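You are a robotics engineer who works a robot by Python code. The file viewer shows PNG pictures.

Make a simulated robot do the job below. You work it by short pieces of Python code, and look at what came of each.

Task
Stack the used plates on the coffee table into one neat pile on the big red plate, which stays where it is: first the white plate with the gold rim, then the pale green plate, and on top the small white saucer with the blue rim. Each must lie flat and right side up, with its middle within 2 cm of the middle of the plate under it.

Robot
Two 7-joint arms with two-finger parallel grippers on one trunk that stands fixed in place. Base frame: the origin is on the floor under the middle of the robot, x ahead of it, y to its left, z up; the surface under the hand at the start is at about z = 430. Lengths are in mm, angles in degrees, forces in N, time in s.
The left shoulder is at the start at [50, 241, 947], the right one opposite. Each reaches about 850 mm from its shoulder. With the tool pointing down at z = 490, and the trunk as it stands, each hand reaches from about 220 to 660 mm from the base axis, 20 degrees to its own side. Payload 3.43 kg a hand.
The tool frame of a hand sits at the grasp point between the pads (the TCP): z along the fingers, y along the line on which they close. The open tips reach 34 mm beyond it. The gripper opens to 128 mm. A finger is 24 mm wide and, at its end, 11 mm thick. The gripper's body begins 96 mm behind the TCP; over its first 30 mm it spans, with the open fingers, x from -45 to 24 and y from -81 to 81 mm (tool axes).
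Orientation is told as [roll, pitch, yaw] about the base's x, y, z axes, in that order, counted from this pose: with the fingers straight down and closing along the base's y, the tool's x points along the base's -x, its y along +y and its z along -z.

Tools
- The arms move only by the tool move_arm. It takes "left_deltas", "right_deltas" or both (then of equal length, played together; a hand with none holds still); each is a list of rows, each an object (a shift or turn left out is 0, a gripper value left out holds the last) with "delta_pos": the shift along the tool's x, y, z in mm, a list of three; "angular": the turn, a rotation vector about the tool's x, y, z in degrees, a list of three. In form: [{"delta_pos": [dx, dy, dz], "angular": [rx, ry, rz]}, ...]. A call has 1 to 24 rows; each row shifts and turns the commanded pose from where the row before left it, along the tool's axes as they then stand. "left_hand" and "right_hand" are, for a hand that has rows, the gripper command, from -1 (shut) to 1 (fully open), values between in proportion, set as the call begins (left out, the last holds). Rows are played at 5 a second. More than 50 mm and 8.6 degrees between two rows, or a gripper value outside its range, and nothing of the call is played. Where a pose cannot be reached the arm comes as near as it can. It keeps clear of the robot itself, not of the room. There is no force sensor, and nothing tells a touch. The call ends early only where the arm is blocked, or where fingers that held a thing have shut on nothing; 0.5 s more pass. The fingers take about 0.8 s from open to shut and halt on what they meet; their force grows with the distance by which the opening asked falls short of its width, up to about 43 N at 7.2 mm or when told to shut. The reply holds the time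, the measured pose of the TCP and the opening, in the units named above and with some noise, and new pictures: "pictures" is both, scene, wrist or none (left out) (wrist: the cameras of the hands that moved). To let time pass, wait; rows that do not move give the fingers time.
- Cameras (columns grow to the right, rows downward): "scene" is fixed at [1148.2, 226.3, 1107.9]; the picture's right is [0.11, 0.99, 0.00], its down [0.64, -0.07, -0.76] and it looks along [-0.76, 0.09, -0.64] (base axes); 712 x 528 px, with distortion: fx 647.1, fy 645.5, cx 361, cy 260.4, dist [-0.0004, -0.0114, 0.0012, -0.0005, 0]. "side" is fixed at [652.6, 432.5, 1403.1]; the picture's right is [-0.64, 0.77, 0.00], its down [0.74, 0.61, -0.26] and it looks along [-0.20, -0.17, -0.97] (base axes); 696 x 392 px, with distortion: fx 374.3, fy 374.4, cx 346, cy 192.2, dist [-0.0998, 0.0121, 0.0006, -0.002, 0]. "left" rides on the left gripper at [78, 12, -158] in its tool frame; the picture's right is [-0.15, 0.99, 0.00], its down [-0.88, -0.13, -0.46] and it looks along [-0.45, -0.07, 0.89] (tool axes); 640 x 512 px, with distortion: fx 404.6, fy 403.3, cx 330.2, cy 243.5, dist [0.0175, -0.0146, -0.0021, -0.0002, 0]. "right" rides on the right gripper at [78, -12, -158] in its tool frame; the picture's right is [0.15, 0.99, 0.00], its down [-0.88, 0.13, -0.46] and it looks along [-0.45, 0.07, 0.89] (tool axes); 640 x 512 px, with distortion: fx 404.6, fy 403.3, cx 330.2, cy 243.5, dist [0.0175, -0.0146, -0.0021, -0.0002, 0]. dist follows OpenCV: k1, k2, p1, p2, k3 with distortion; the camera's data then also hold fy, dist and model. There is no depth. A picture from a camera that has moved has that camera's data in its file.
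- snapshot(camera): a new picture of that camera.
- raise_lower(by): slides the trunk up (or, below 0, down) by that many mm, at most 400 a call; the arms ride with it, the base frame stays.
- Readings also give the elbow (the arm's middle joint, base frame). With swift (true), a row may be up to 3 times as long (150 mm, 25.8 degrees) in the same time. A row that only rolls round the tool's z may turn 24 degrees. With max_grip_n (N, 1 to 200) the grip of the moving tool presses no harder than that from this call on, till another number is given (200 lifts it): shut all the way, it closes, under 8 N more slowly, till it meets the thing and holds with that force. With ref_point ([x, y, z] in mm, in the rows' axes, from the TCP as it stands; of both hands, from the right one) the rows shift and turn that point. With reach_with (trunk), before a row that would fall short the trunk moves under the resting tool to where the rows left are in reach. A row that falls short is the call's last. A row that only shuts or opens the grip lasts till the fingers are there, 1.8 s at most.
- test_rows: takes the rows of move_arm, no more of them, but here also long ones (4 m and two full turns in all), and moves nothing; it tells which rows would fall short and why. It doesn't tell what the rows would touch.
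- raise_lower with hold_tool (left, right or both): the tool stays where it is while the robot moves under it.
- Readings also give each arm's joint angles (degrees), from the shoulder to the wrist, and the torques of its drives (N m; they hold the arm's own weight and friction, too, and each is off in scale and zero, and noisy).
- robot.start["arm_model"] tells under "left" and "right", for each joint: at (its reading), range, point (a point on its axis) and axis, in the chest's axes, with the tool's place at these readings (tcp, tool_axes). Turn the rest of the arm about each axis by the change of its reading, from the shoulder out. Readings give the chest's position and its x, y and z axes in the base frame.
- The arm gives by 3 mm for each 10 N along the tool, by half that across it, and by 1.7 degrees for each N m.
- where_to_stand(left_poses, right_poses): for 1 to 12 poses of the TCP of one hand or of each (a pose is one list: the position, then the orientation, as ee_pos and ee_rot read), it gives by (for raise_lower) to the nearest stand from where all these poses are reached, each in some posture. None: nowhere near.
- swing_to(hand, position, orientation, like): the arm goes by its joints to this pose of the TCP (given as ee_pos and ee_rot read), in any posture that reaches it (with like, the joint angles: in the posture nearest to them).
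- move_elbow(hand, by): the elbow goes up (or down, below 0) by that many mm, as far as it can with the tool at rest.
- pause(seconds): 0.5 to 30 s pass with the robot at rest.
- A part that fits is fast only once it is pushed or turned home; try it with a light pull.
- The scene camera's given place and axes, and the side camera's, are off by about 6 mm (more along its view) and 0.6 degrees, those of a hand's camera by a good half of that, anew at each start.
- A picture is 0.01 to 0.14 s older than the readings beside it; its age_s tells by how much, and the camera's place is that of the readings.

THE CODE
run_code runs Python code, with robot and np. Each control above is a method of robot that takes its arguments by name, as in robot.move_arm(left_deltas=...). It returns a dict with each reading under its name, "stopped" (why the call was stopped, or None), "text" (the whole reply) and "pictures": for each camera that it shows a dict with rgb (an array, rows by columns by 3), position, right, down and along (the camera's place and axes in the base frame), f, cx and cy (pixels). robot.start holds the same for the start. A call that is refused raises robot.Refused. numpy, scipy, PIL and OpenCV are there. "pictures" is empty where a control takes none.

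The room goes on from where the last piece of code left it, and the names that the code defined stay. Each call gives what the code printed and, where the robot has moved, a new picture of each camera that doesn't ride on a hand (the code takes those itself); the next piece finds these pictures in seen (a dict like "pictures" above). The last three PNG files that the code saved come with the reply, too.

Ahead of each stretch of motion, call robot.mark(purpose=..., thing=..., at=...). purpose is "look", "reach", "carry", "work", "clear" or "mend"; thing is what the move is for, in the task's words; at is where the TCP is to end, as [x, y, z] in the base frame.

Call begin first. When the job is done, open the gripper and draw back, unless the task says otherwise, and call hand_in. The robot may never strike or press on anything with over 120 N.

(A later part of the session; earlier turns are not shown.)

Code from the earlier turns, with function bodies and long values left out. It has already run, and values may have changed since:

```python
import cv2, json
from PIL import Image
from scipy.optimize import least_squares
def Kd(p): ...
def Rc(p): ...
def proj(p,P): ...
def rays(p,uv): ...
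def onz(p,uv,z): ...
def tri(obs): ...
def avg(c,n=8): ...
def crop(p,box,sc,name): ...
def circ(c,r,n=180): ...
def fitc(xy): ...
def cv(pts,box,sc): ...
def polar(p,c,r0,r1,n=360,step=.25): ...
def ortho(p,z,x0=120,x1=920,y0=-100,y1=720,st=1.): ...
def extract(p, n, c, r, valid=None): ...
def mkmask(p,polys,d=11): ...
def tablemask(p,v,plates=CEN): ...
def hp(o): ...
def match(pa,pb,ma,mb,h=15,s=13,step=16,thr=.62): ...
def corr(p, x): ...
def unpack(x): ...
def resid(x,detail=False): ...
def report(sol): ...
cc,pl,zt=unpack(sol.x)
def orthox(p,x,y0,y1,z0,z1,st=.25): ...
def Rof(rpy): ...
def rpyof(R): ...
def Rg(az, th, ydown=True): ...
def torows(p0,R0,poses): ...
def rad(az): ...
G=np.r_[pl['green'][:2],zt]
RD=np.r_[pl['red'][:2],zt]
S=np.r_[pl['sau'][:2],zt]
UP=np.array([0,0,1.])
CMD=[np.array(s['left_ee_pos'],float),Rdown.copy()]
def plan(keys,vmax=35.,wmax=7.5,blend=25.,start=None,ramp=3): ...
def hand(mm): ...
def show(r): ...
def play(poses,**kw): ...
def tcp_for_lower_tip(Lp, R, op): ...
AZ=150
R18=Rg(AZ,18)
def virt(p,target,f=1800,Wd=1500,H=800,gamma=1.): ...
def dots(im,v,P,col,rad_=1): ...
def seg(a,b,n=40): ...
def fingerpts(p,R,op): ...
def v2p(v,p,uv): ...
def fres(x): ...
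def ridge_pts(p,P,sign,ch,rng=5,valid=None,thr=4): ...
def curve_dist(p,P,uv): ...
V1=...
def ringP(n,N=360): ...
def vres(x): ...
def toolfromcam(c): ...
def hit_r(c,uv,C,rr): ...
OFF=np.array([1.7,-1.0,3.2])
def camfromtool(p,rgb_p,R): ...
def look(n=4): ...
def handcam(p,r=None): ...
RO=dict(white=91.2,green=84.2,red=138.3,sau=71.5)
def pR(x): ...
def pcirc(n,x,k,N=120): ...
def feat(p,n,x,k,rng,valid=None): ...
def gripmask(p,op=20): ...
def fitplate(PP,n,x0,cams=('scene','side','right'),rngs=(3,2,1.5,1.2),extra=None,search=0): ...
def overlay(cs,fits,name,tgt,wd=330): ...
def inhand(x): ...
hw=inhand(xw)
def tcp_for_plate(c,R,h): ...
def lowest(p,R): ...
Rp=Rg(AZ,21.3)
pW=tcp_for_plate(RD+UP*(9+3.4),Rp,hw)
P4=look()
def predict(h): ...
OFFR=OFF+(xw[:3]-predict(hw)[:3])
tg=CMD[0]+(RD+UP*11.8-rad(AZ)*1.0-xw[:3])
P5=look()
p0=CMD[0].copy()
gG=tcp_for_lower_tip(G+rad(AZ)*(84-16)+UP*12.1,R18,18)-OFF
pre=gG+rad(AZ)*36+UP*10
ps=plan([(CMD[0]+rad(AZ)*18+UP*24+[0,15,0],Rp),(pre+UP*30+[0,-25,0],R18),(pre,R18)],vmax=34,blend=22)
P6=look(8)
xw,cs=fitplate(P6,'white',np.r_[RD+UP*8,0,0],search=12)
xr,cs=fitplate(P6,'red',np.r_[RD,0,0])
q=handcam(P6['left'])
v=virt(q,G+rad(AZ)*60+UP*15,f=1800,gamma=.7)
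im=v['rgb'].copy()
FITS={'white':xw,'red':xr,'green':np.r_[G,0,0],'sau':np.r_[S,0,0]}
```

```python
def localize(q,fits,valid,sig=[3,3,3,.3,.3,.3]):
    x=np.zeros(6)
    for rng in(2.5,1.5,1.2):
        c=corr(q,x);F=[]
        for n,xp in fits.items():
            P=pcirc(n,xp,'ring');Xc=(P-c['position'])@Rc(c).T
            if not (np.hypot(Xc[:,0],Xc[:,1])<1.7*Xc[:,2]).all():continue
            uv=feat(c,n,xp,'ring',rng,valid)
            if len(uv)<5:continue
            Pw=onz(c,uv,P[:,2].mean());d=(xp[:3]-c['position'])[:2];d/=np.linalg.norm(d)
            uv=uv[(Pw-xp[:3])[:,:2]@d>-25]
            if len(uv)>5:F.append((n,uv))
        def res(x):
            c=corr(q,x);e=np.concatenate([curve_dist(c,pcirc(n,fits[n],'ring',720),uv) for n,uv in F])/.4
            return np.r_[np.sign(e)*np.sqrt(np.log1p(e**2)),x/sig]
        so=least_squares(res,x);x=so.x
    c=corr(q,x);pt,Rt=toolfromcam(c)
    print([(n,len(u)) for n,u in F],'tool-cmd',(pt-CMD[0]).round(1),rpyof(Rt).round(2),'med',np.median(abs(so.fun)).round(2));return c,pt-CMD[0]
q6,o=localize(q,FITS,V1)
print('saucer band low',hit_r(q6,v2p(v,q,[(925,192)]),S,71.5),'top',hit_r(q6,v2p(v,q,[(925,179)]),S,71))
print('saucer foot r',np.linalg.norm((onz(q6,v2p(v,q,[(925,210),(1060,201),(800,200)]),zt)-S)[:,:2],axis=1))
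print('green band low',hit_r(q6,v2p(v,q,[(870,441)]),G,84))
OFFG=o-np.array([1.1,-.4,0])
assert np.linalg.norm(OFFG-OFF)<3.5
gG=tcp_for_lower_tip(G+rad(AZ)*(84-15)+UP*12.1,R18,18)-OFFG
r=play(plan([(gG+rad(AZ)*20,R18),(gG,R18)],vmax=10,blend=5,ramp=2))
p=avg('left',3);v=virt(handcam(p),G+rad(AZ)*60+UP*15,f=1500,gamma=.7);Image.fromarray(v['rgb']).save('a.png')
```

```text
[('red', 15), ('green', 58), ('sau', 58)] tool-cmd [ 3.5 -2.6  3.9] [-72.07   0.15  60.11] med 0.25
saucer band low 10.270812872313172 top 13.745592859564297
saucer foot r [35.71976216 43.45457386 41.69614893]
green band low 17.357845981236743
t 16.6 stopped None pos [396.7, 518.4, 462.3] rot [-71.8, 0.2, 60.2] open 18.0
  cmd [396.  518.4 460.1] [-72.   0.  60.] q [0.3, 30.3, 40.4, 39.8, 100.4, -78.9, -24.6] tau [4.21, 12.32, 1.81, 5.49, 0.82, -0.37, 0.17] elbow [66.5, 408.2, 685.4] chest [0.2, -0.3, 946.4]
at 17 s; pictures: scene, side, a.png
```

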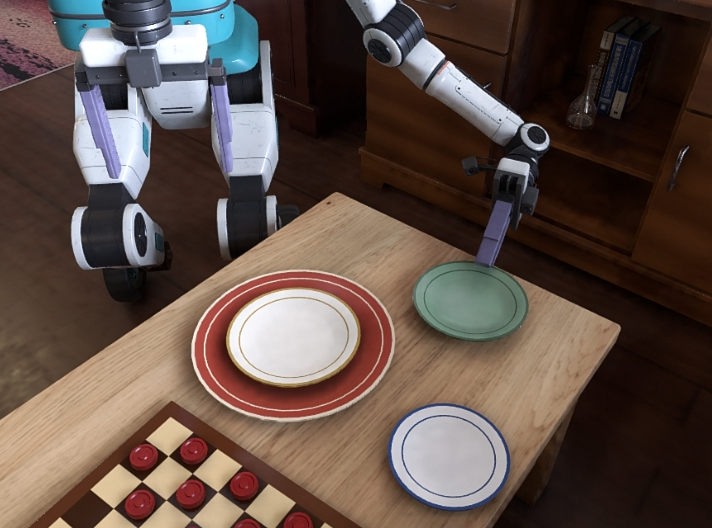

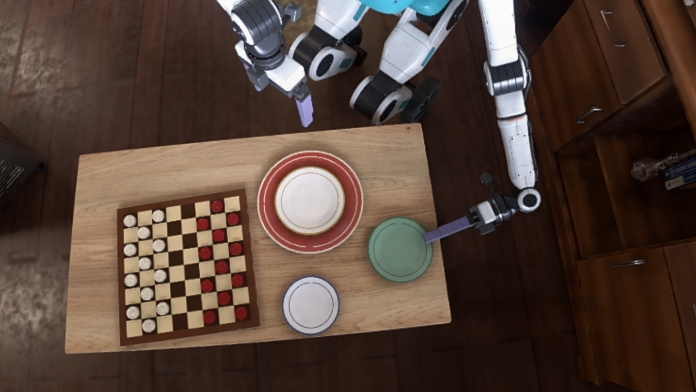

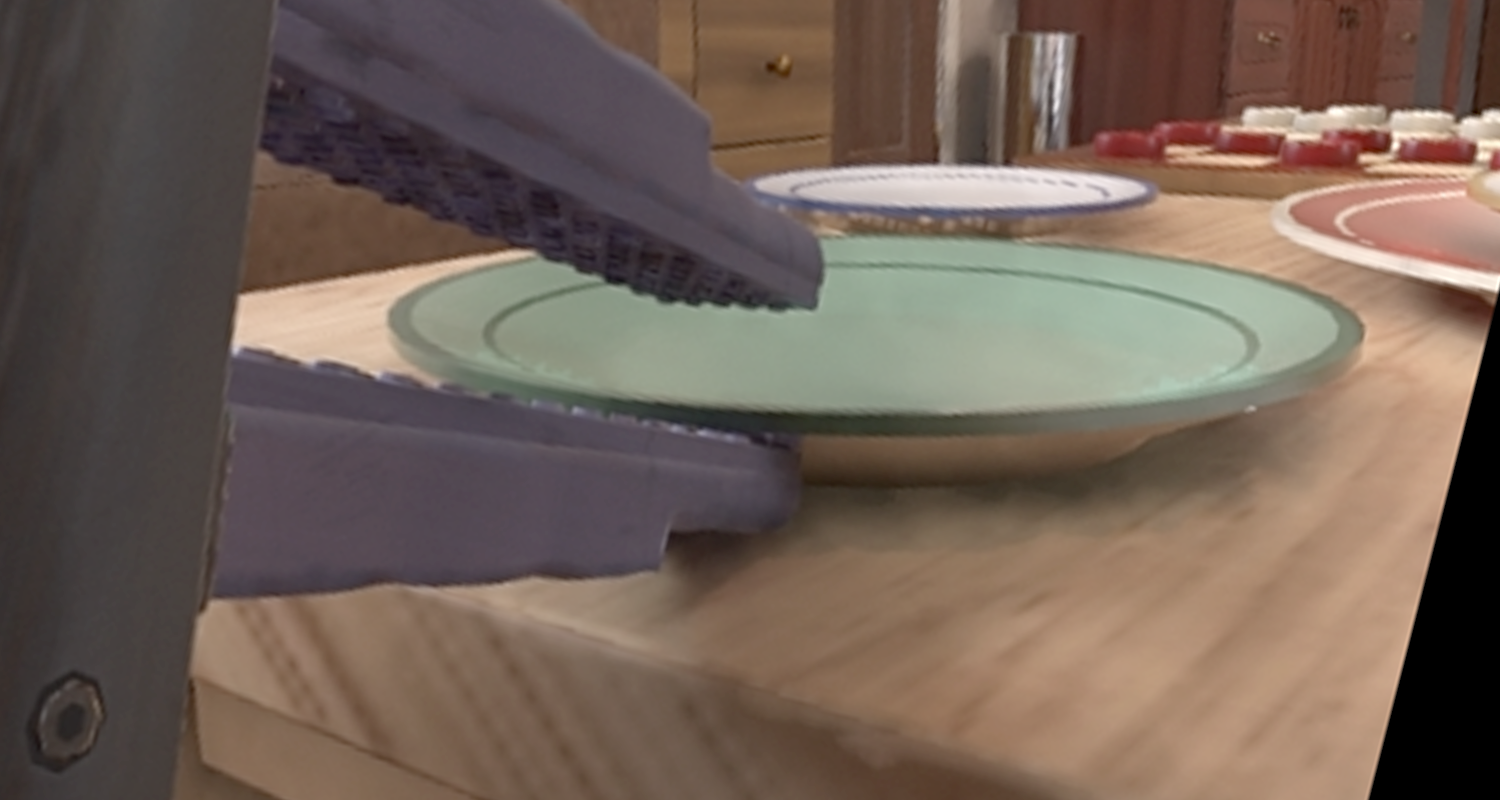

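```python
r=play([(CMD[0],CMD[1])],left_hand=-1)
OFF=OFFG.copy()
P7=look()
xg,cs=fitplate(P7,'green',np.r_[G+[1,-1,5],0,0],cams=('scene','side'))
overlay(cs,{'green':xg},'a.png',G)
hg=inhand(xg);print(hg[0],hg[1][:,2],'level at th',np.degrees(np.arcsin(-hg[1][2,2])))
print('tip r',np.linalg.norm((CMD[0]+OFF+CMD[1]@[0,2,34]-xg[:3])[:2]))
v=virt(handcam(P7['left']),G+rad(AZ)*60+UP*15,f=1500,gamma=.7);Image.fromarray(v['rgb']).save('b.png')
```

```text
t 18.0 stopped None pos [396.7, 518.8, 462.5] rot [-71.5, 0.1, 60.2] open 3.2
  cmd [396.  518.4 460.1] [-72.   0.  60.] q [0.0, 30.3, 40.3, 40.6, 100.1, -78.6, -24.0] tau [5.19, 13.24, 2.18, 6.47, 1.49, -0.66, 0.18] elbow [65.8, 406.6, 685.3] chest [0.3, -0.2, 946.4]
green centre [485.4 466. ] foot above table 5.8 tilt [ 0.79 -1.04] n 440 med 0.08
[-5.21786180e-02 -6.86365807e+00  1.03365486e+02] [ 0.02093502 -0.9480886  -0.31731644] level at th 18.50071188852725
tip r 68.70953821340183
at 18 s; pictures: scene, side, a.png, b.png
```

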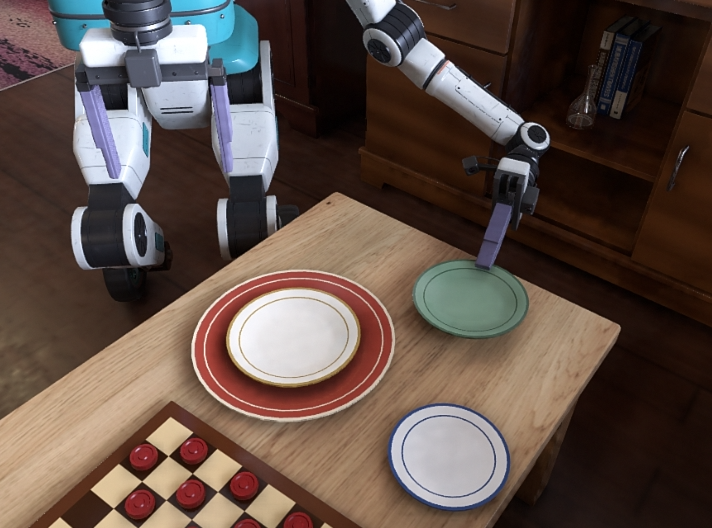

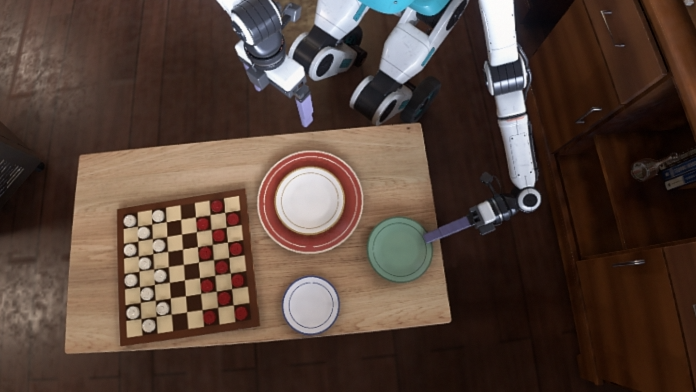

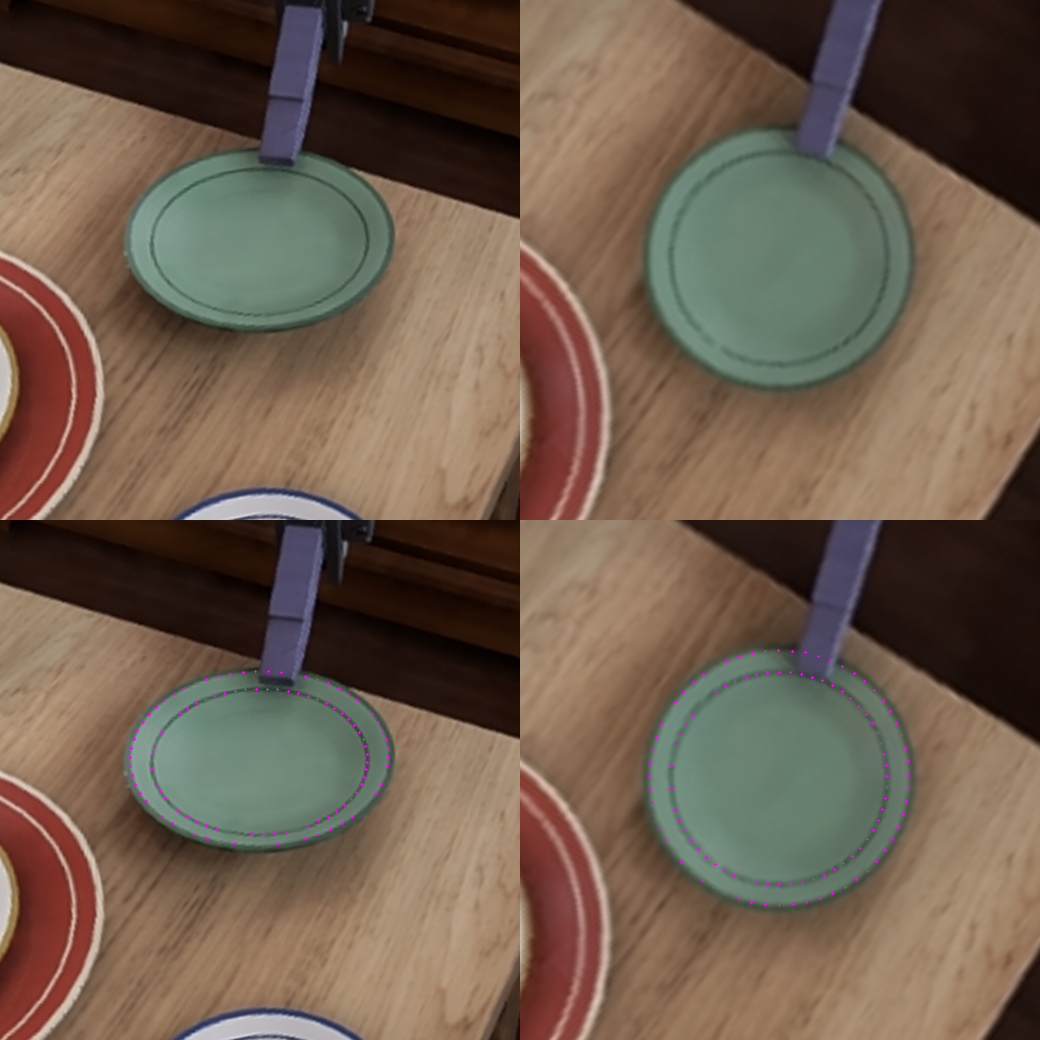

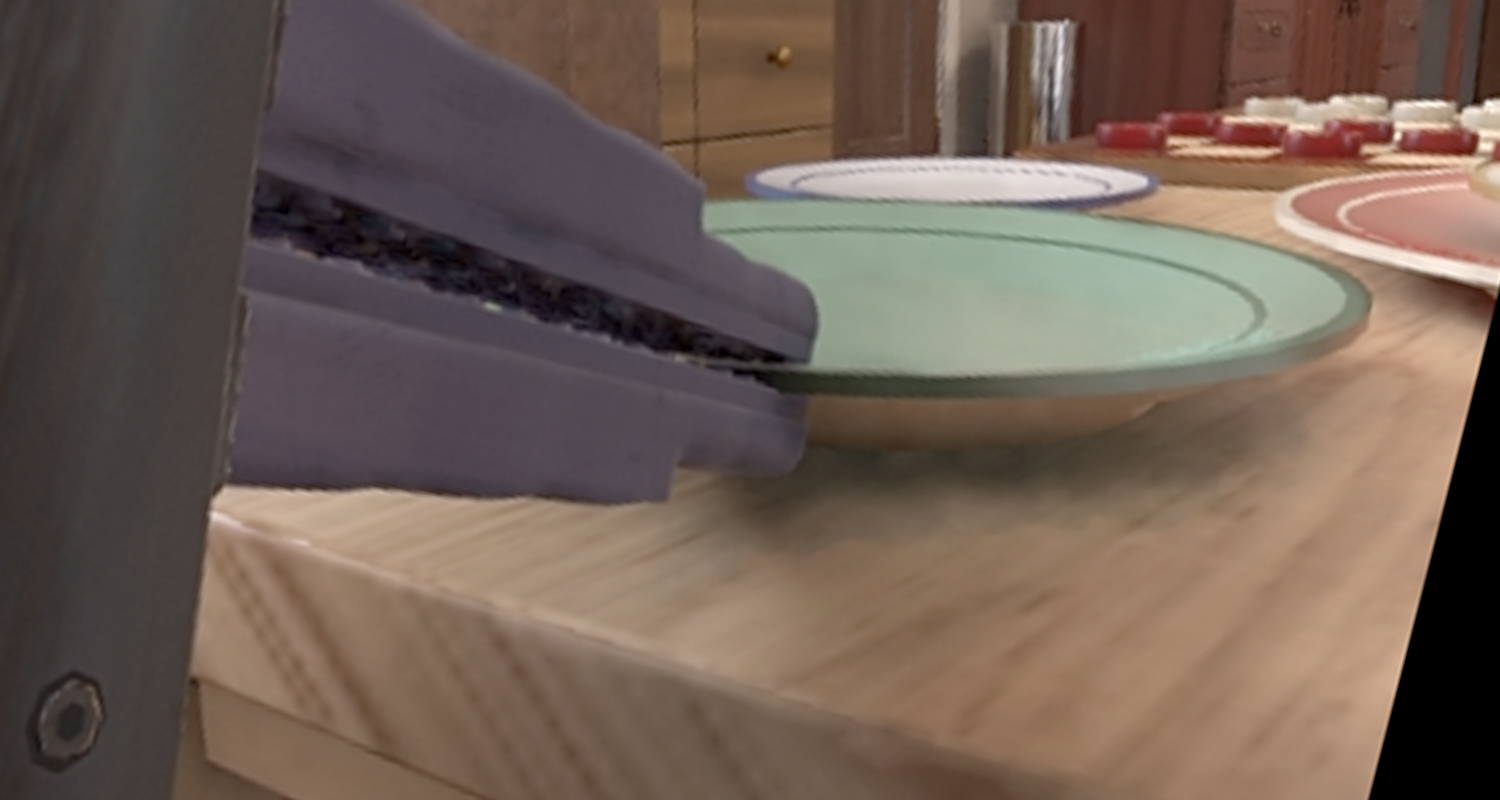

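```python
OFF=OFFR.copy()
Rp=Rg(AZ,25.3)
Wc=np.r_[xw[:2],zt]
cG=Wc-rad(AZ)*1.5+UP*(16+48*np.sin(np.radians(6.8))+.3)
pG=tcp_for_plate(cG,Rp,hg)
p0=CMD[0].copy();d=(pG-p0)*[1,1,0];d/=np.linalg.norm(d)
ps=plan([(p0+UP*52+d*12,R18),(pG+UP*36-d*22,Rg(AZ,23)),(pG+UP*10,Rp)],vmax=23,blend=20)
print(len(ps),[round(lowest(*k)) for k in ps],[round((p+OFF+R@hg[0])[2]-zt) for p,R in ps],robot.test_rows(left_deltas=torows(*CMD,ps))['text'])
robot.mark(purpose='carry',thing='pale green plate',at=pG.round(0).tolist())
r=play(ps)
P8=look()
print(predict(hg).round(1))
xg,cs=fitplate(P8,'green',predict(hg))
overlay(cs,{'green':xg},'a.png',RD)
q8,o=localize(handcam(P8['left']),{'green':xg},V1)
v=virt(q8,RD+rad(AZ)*60+UP*25,f=1300,gamma=.7);im=v['rgb'].copy()
for n,x in (('white',xw),('red',xr)):dots(im,v,pcirc(n,x,'ring'),(0,0,255))
Image.fromarray(im).save('b.png')
```

```text
17 [6, 20, 40, 51, 54, 56, 58, 60, 62, 64, 66, 68, 70, 71, 64, 56, 51] [14, 28, 48, 58, 59, 59, 60, 60, 60, 61, 61, 61, 61, 60, 50, 38, 32] every row is in reach
t 21.8 stopped None pos [453.4, 255.0, 500.2] rot [-64.9, -0.1, 60.2] open 2.9
  cmd [452.1 253.4 498. ] [-64.7   0.   60. ] q [-14.9, 1.7, 20.2, 98.8, 68.3, -51.6, 14.6] tau [5.08, 3.25, -0.05, 7.87, 1.39, 0.43, 0.16] elbow [-11.7, 253.0, 641.2] chest [0.3, -0.3, 946.4]
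[535.3 206.8 464.9   4.4   5.3]
green centre [539.2 204.8] foot above table 32.6 tilt [4.17 4.14] n 579 med 0.1
[('green', 40)] tool-cmd [3.  0.1 2.9] [-6.514e+01 -4.000e-02  5.991e+01] med 0.24
at 22 s; pictures: scene, side, a.png, b.png
```

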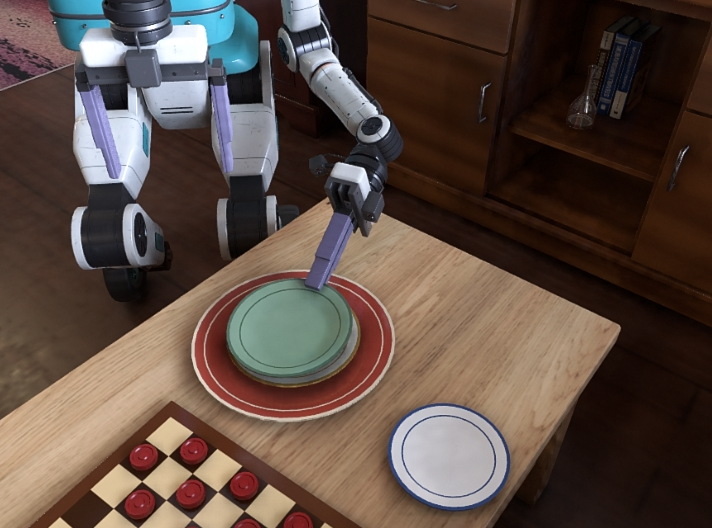

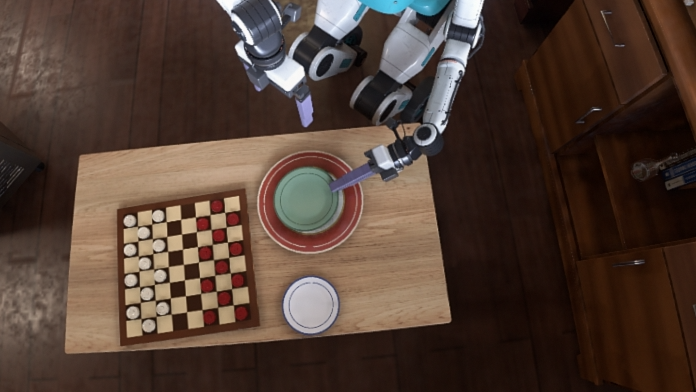

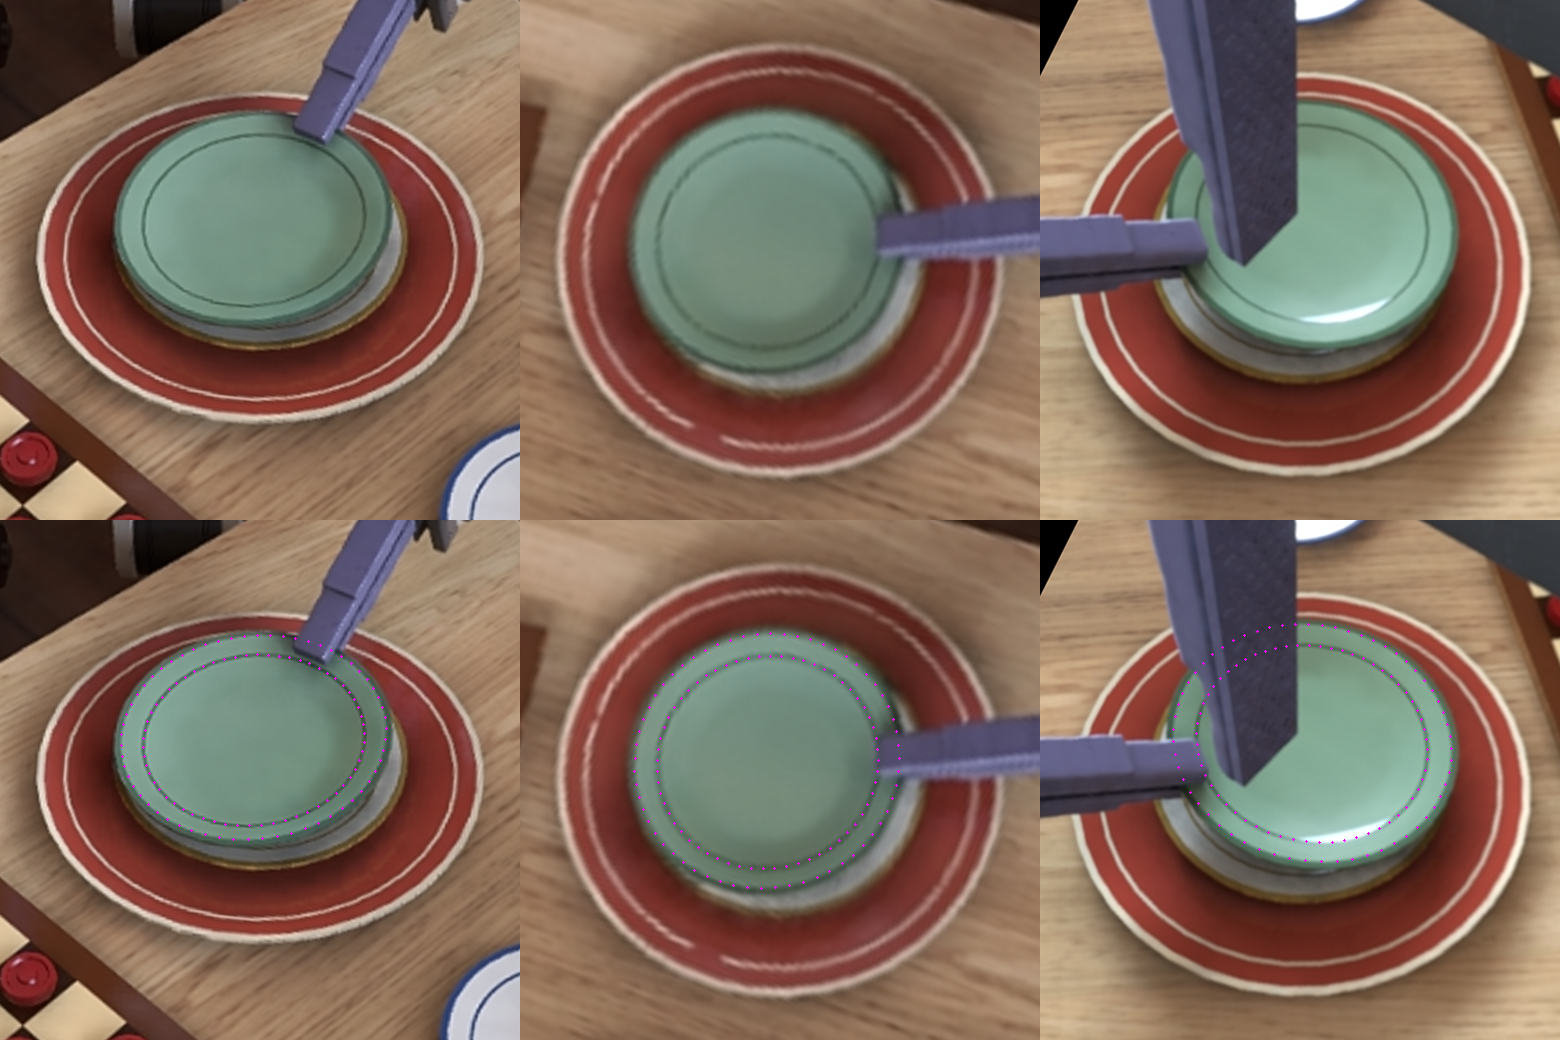

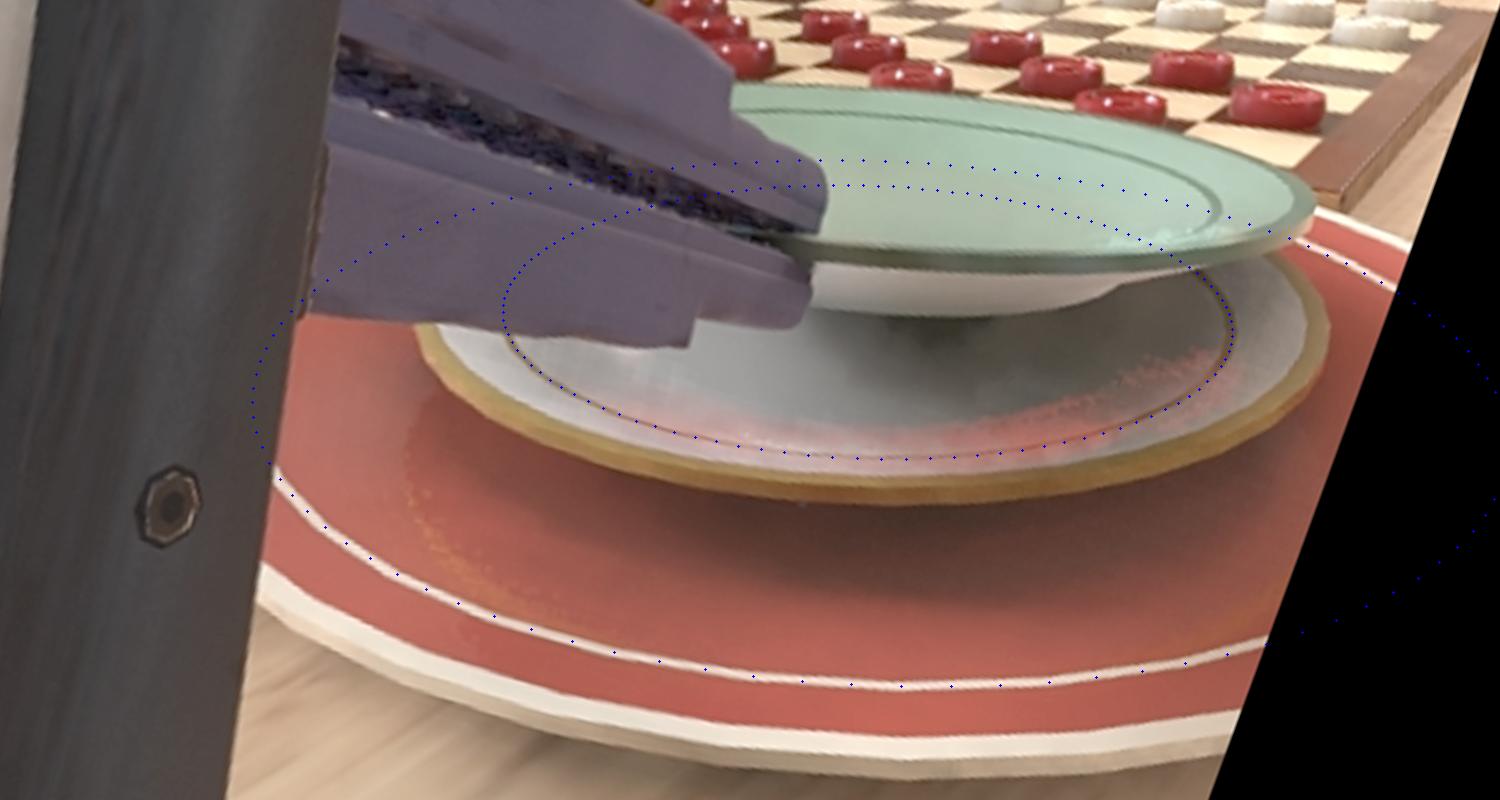

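```python
a=np.hstack([P7['left']['rgb'][0:260,220:400],P8['left']['rgb'][0:260,220:400]])
a=np.hstack([a,np.dstack([P7['left']['rgb'][0:260,220:400,1],P8['left']['rgb'][0:260,220:400,1],P8['left']['rgb'][0:260,220:400,1]])])
crop(a,(0,0,540,260),3,'a.png')
def localize2(q,fits,valid,sig=[3,3,3,.3,.3,.3]):
    # uses every visible part of each ring; plates listed top first hide the later ones
    x=np.zeros(6)
    for rng in(2.5,1.5,1.2):
        c=corr(q,x);F=[];val=valid.copy()
        for n,xp in fits.items():
            uv=feat(c,n,xp,'ring',rng,val)
            if len(uv)>5:
                uv=uv[abs(curve_dist(c,pcirc(n,xp,'band',720),uv))>2.5]
                if len(uv)>5:F.append((n,uv))
            P=np.vstack([xp[:3]+circ([0,0,pl[n][2]-zt-1],RO[n])@pR(xp).T,xp[:3]+circ([0,0,0],RO[n]*.6)@pR(xp).T])
            val&=mkmask(c,[cv2.convexHull(proj(c,P).astype(np.float32))[:,0]],7)
        def res(x):
            c=corr(q,x);e=np.concatenate([curve_dist(c,pcirc(n,fits[n],'ring',720),uv) for n,uv in F])/.4
            return np.r_[np.sign(e)*np.sqrt(np.log1p(e**2)),x/sig]
        so=least_squares(res,x);x=so.x
    c=corr(q,x);pt,Rt=toolfromcam(c)
    print([(n,len(u)) for n,u in F],'tool-cmd',(pt-CMD[0]).round(1),rpyof(Rt).round(2),'med',np.median(abs(so.fun)).round(2));return c,pt-CMD[0]
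q8,o=localize2(q8,{'green':xg,'white':xw,'red':xr},V1)
pt,Rt=toolfromcam(q8)
def top(n,r_):
    a=pl[n];return np.maximum(8,a[4]-zt+(r_-a[5])*(a[2]-a[4])/(a[3]-a[5]))
def fclear(p,R,op,n,x):
    B=np.array([[xx,op/2+(12 if zz>-11 else 17),zz] for xx in(-12,0,12) for zz in np.arange(33,-60,-2.)])@R.T+p
    rr=np.linalg.norm(B[:,:2]-x[:2],axis=1);m=rr<RO[n]
    return (B[m,2]-x[2]-top(n,rr[m])).min() if m.any() else 99
print('tip r',np.linalg.norm(((pt+Rt@[0,2,33]-xg[:3])@pR(xg))[:2]))
tilt=np.hypot(*xg[3:])
dlt=Wc-rad(AZ)*1.0+UP*(16+48*np.sin(np.radians(tilt))+.4)-xg[:3];print(tilt,dlt)
for op in(3,13,16,18,20):print(op,fclear(pt+dlt,Rt,op,'white',xw))
```

```text
[('green', 48), ('white', 42), ('red', 28)] tool-cmd [ 2.4 -0.5  2.9] [-65.12  -0.24  60.12] med 0.44
tip r 69.9302915066673
5.876733153921079 [ -4.27007948   2.32403866 -11.30115621]
3 7.4730659627273734
13 2.2888626592455488
16 0.7334923993122899
18 -0.30344798377530324
20 -1.3404094614040432
at 22 s; pictures: a.png
```

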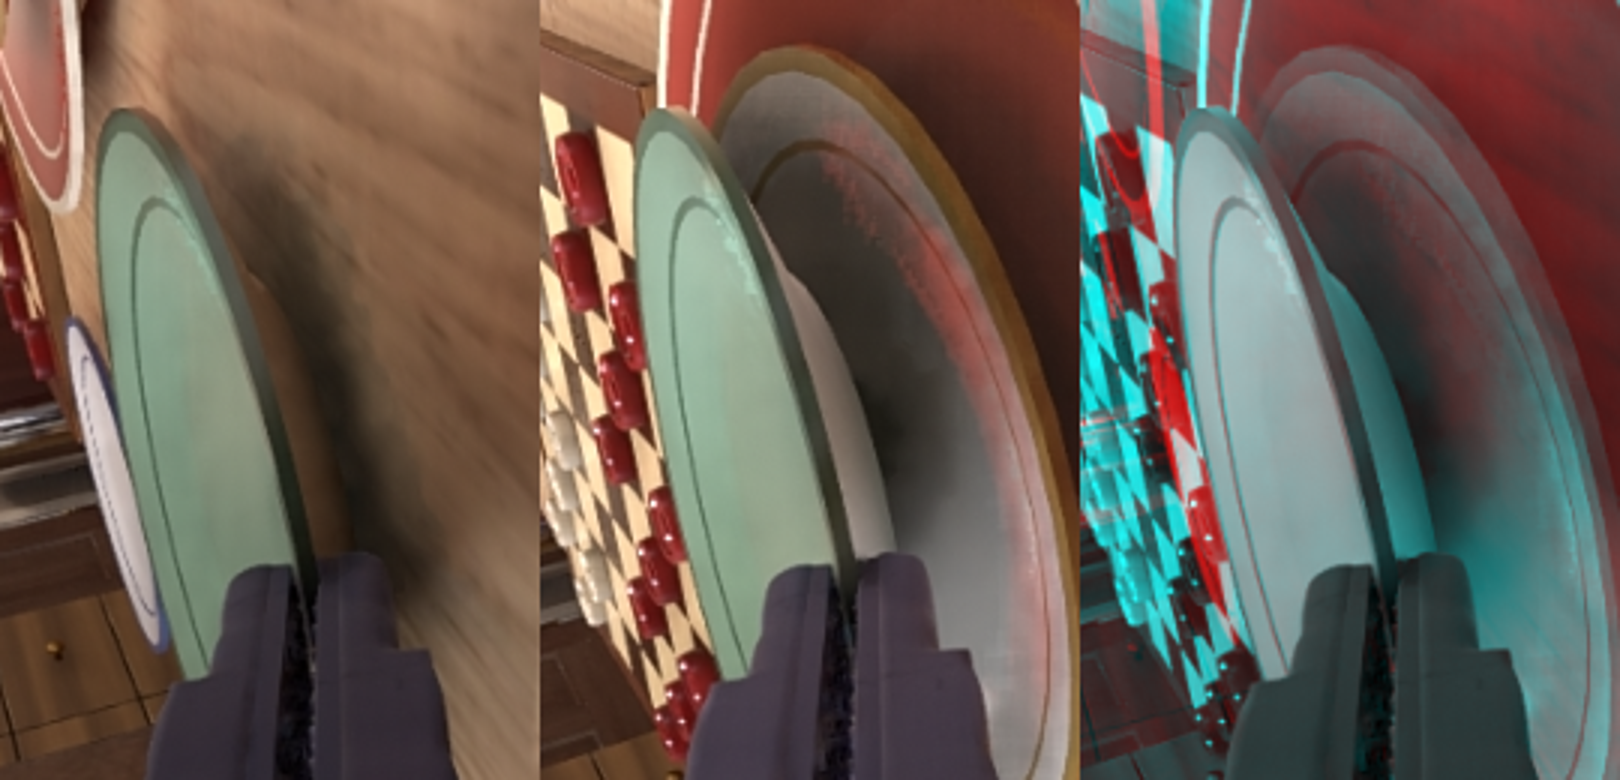

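```python
tg=CMD[0]+dlt
r=play(plan([(tg,Rp)],vmax=6,ramp=2))
Pa=look(2);xg,cs=fitplate(Pa,'green',xg+np.r_[dlt,0,0])
robot.mark(purpose='clear',thing='pale green plate',at=(tg+rad(AZ)*38+UP*14).round(0).tolist())
r=play([(CMD[0],CMD[1])],left_hand=hand(15))
P9=look()
xg,cs=fitplate(P9,'green',np.r_[xg[:2],zt+19,1.7,3])
overlay(cs,{'green':xg},'a.png',RD)
q9,o=localize(handcam(P9['left']),{'green':xg},V1)
q9,o=localize2(q9,{'green':xg,'white':xw,'red':xr},V1)
pt,Rt=toolfromcam(q9);print('clear',fclear(pt,Rt,15,'white',xw),'tip r',np.linalg.norm(((pt+Rt@[0,7.5,33]-xg[:3])@pR(xg))[:2]))
v=virt(q9,RD+rad(AZ)*60+UP*25,f=1300,gamma=.7);Image.fromarray(v['rgb']).save('b.png')
```

```text
t 23.1 stopped None pos [447.7, 256.6, 488.4] rot [-64.8, -0.1, 60.3] open 2.9
  cmd [447.8 255.7 486.7] [-64.7  -0.   60. ] q [-15.3, 1.8, 20.4, 97.0, 69.8, -51.1, 12.2] tau [4.92, 3.35, 0.09, 7.92, 1.11, 0.28, 0.14] elbow [-14.6, 257.3, 642.6] chest [0.3, -0.3, 946.4]
green centre [534.4 207.2] foot above table 21.5 tilt [4.27 4.29] n 582 med 0.1
t 24.1 stopped None pos [447.8, 256.6, 488.3] rot [-64.8, -0.2, 60.3] open 15.1
  cmd [447.8 255.7 486.7] [-64.7  -0.   60. ] q [-15.2, 1.8, 20.4, 97.0, 69.8, -51.1, 12.2] tau [4.1, 3.28, -0.12, 7.7, 0.88, 0.23, 0.11] elbow [-14.6, 257.3, 642.6] chest [0.2, -0.3, 946.4]
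green centre [534.6 207.1] foot above table 18.9 tilt [1.67 2.86] n 568 med 0.1
[('green', 55)] tool-cmd [2.7 0.2 3.3] [-64.87  -0.12  59.9 ] med 0.19
[('green', 66), ('white', 15), ('red', 33)] tool-cmd [ 2.3 -0.1  3.4] [-64.86  -0.21  60.  ] med 0.26
clear 1.448218972755523 tip r 71.58336703541569
at 24 s; pictures: scene, side, a.png, b.png
```

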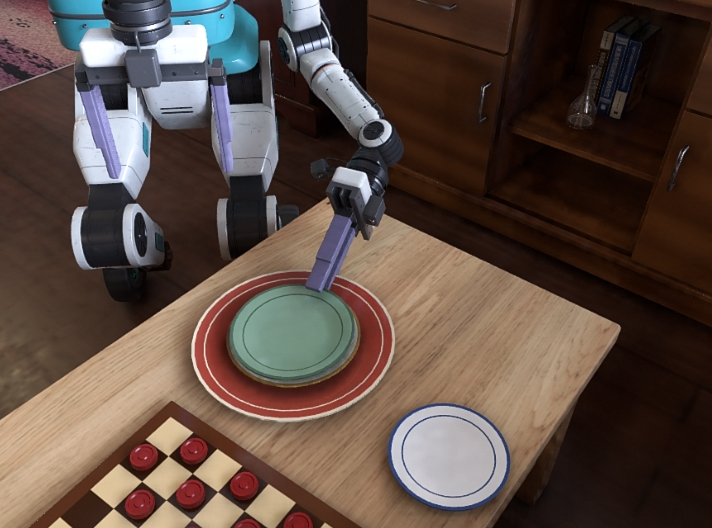

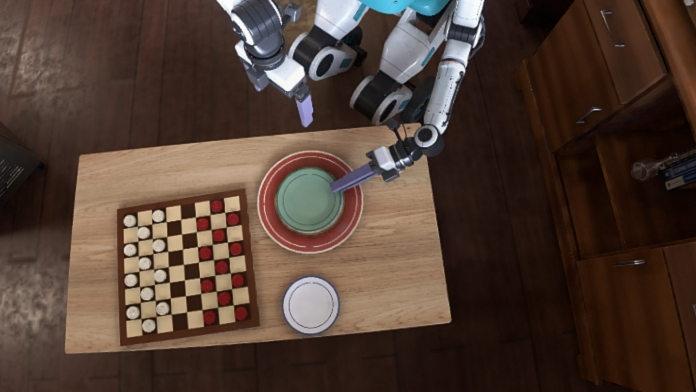

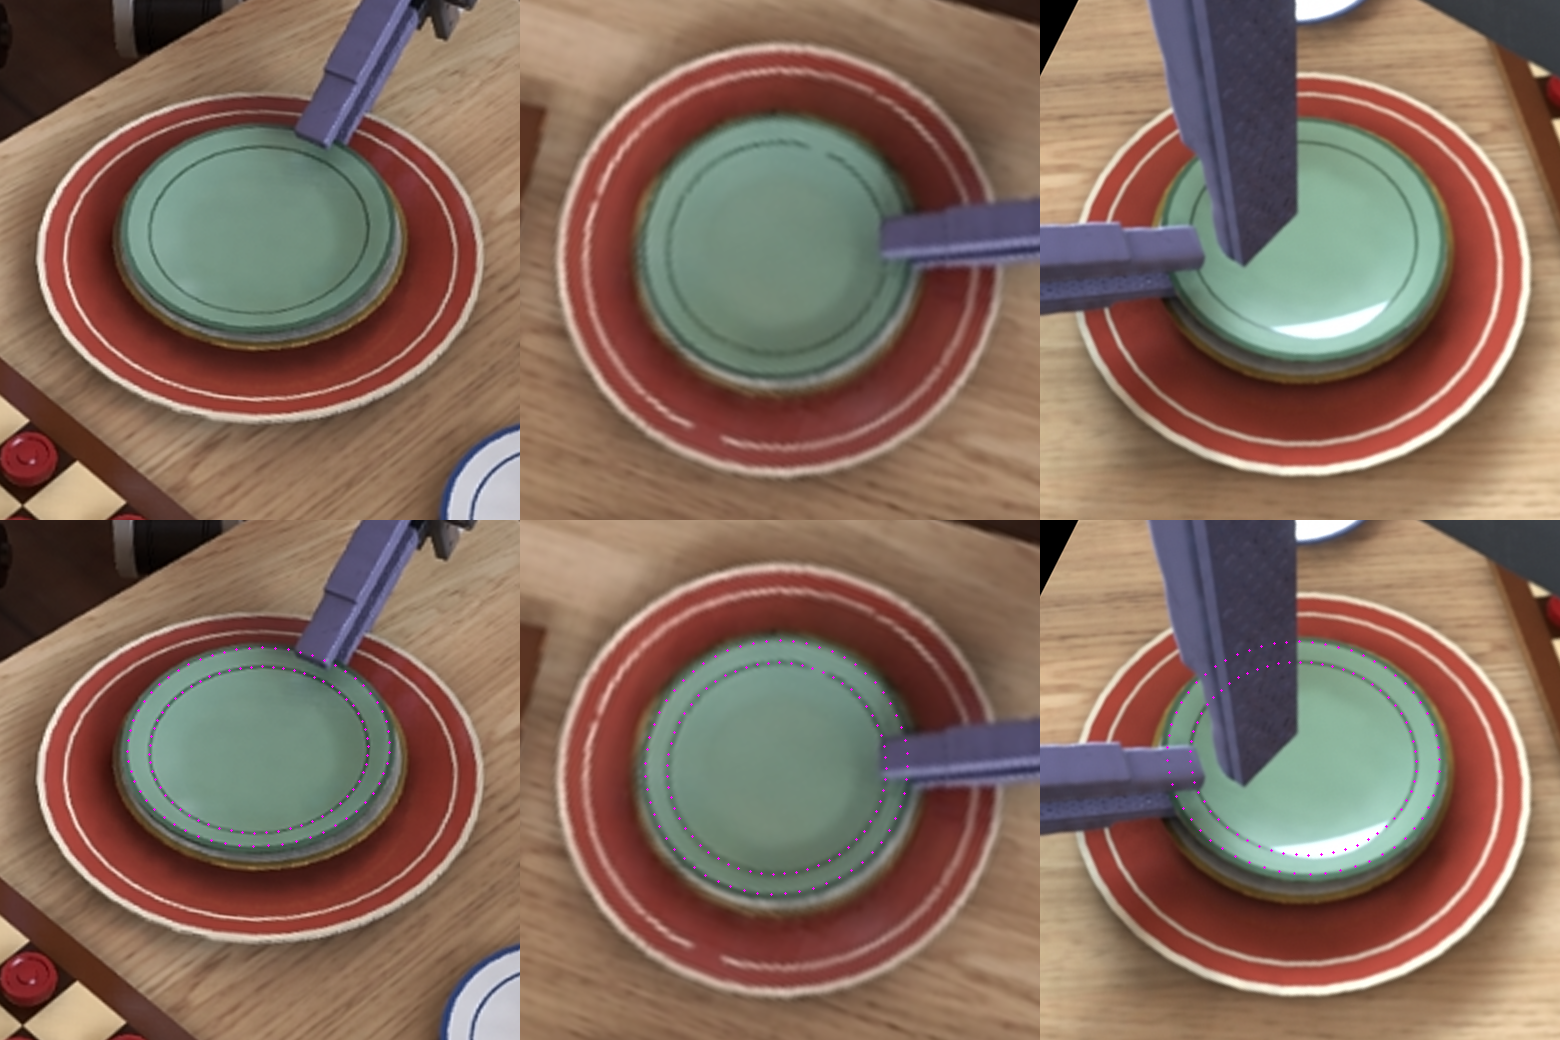

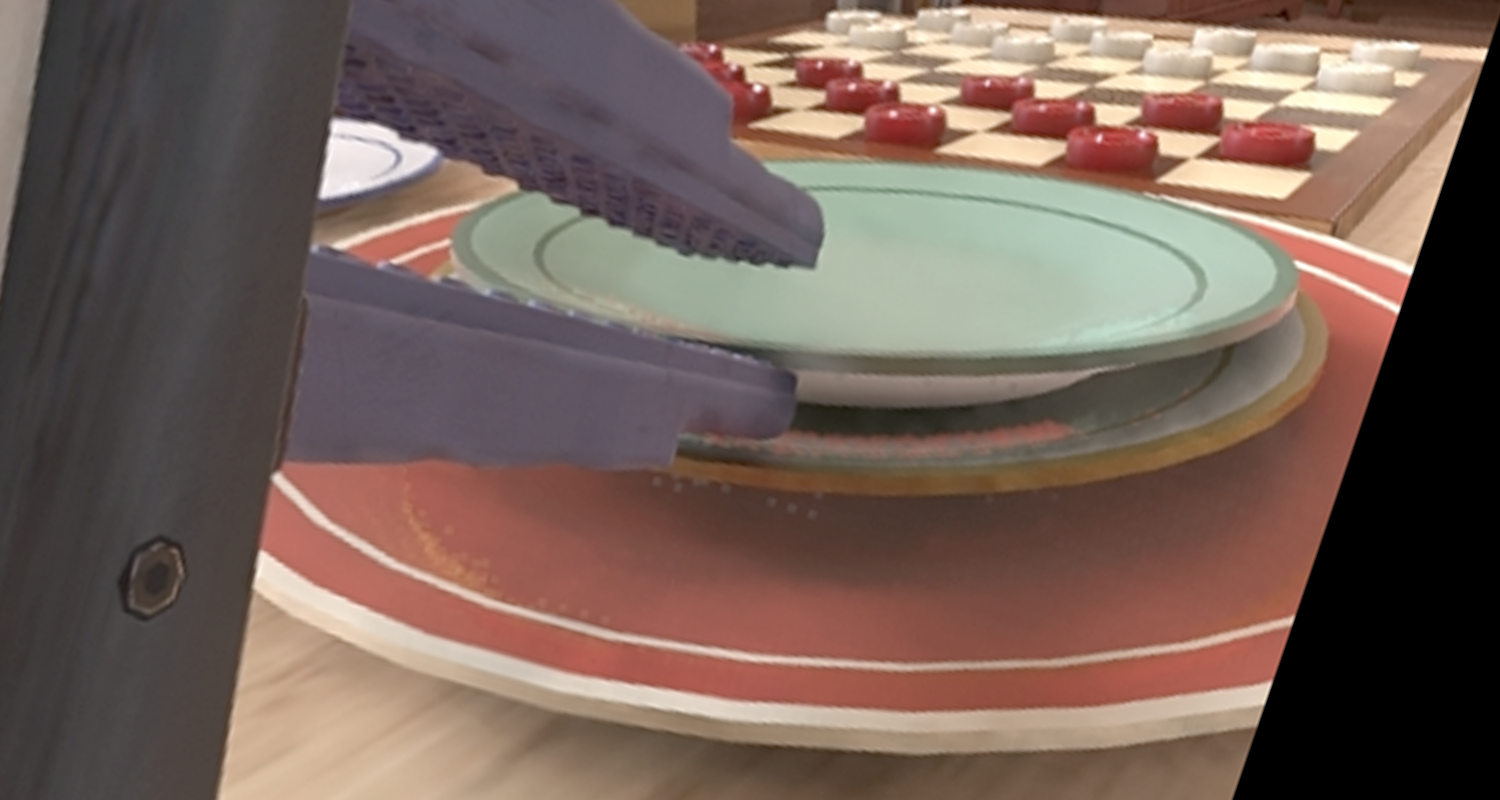

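```python
def withdraw(op,steps):
    b=np.array([0,op/2+12,33.]);B=CMD[0]+CMD[1]@b
    return [(B+rad(AZ)*d+UP*h-Rg(AZ,th)@b,Rg(AZ,th)) for d,h,th in steps]
r=play(withdraw(15,[(10,2.7,27),(26,7.8,29),(40,14,30)]))
P10=look()
xg,cs=fitplate(P10,'green',np.r_[xg[:2],zt+16,0,0],search=15)
overlay(cs,{'green':xg,'white':xw},'a.png',RD)
v=virt(handcam(P10['left']),RD+rad(AZ)*60+UP*25,f=1300,gamma=.7);Image.fromarray(v['rgb']).save('b.png')
```

```text
t 25.1 stopped None pos [416.2, 274.2, 504.2] rot [-60.1, -0.1, 59.9] open 15.0
  cmd [415.5 274.4 502.3] [-60.   0.  60.] q [-20.6, 4.1, 22.2, 106.0, 65.5, -55.1, 20.7] tau [3.68, 4.67, 0.6, 6.75, 0.77, 0.28, 0.12] elbow [-40.9, 270.2, 652.8] chest [0.2, -0.3, 946.3]
green centre [533.2 207.2] foot above table 16.0 tilt [-0.04 -0.01] n 649 med 0.1
at 25 s; pictures: scene, side, a.png, b.png
```

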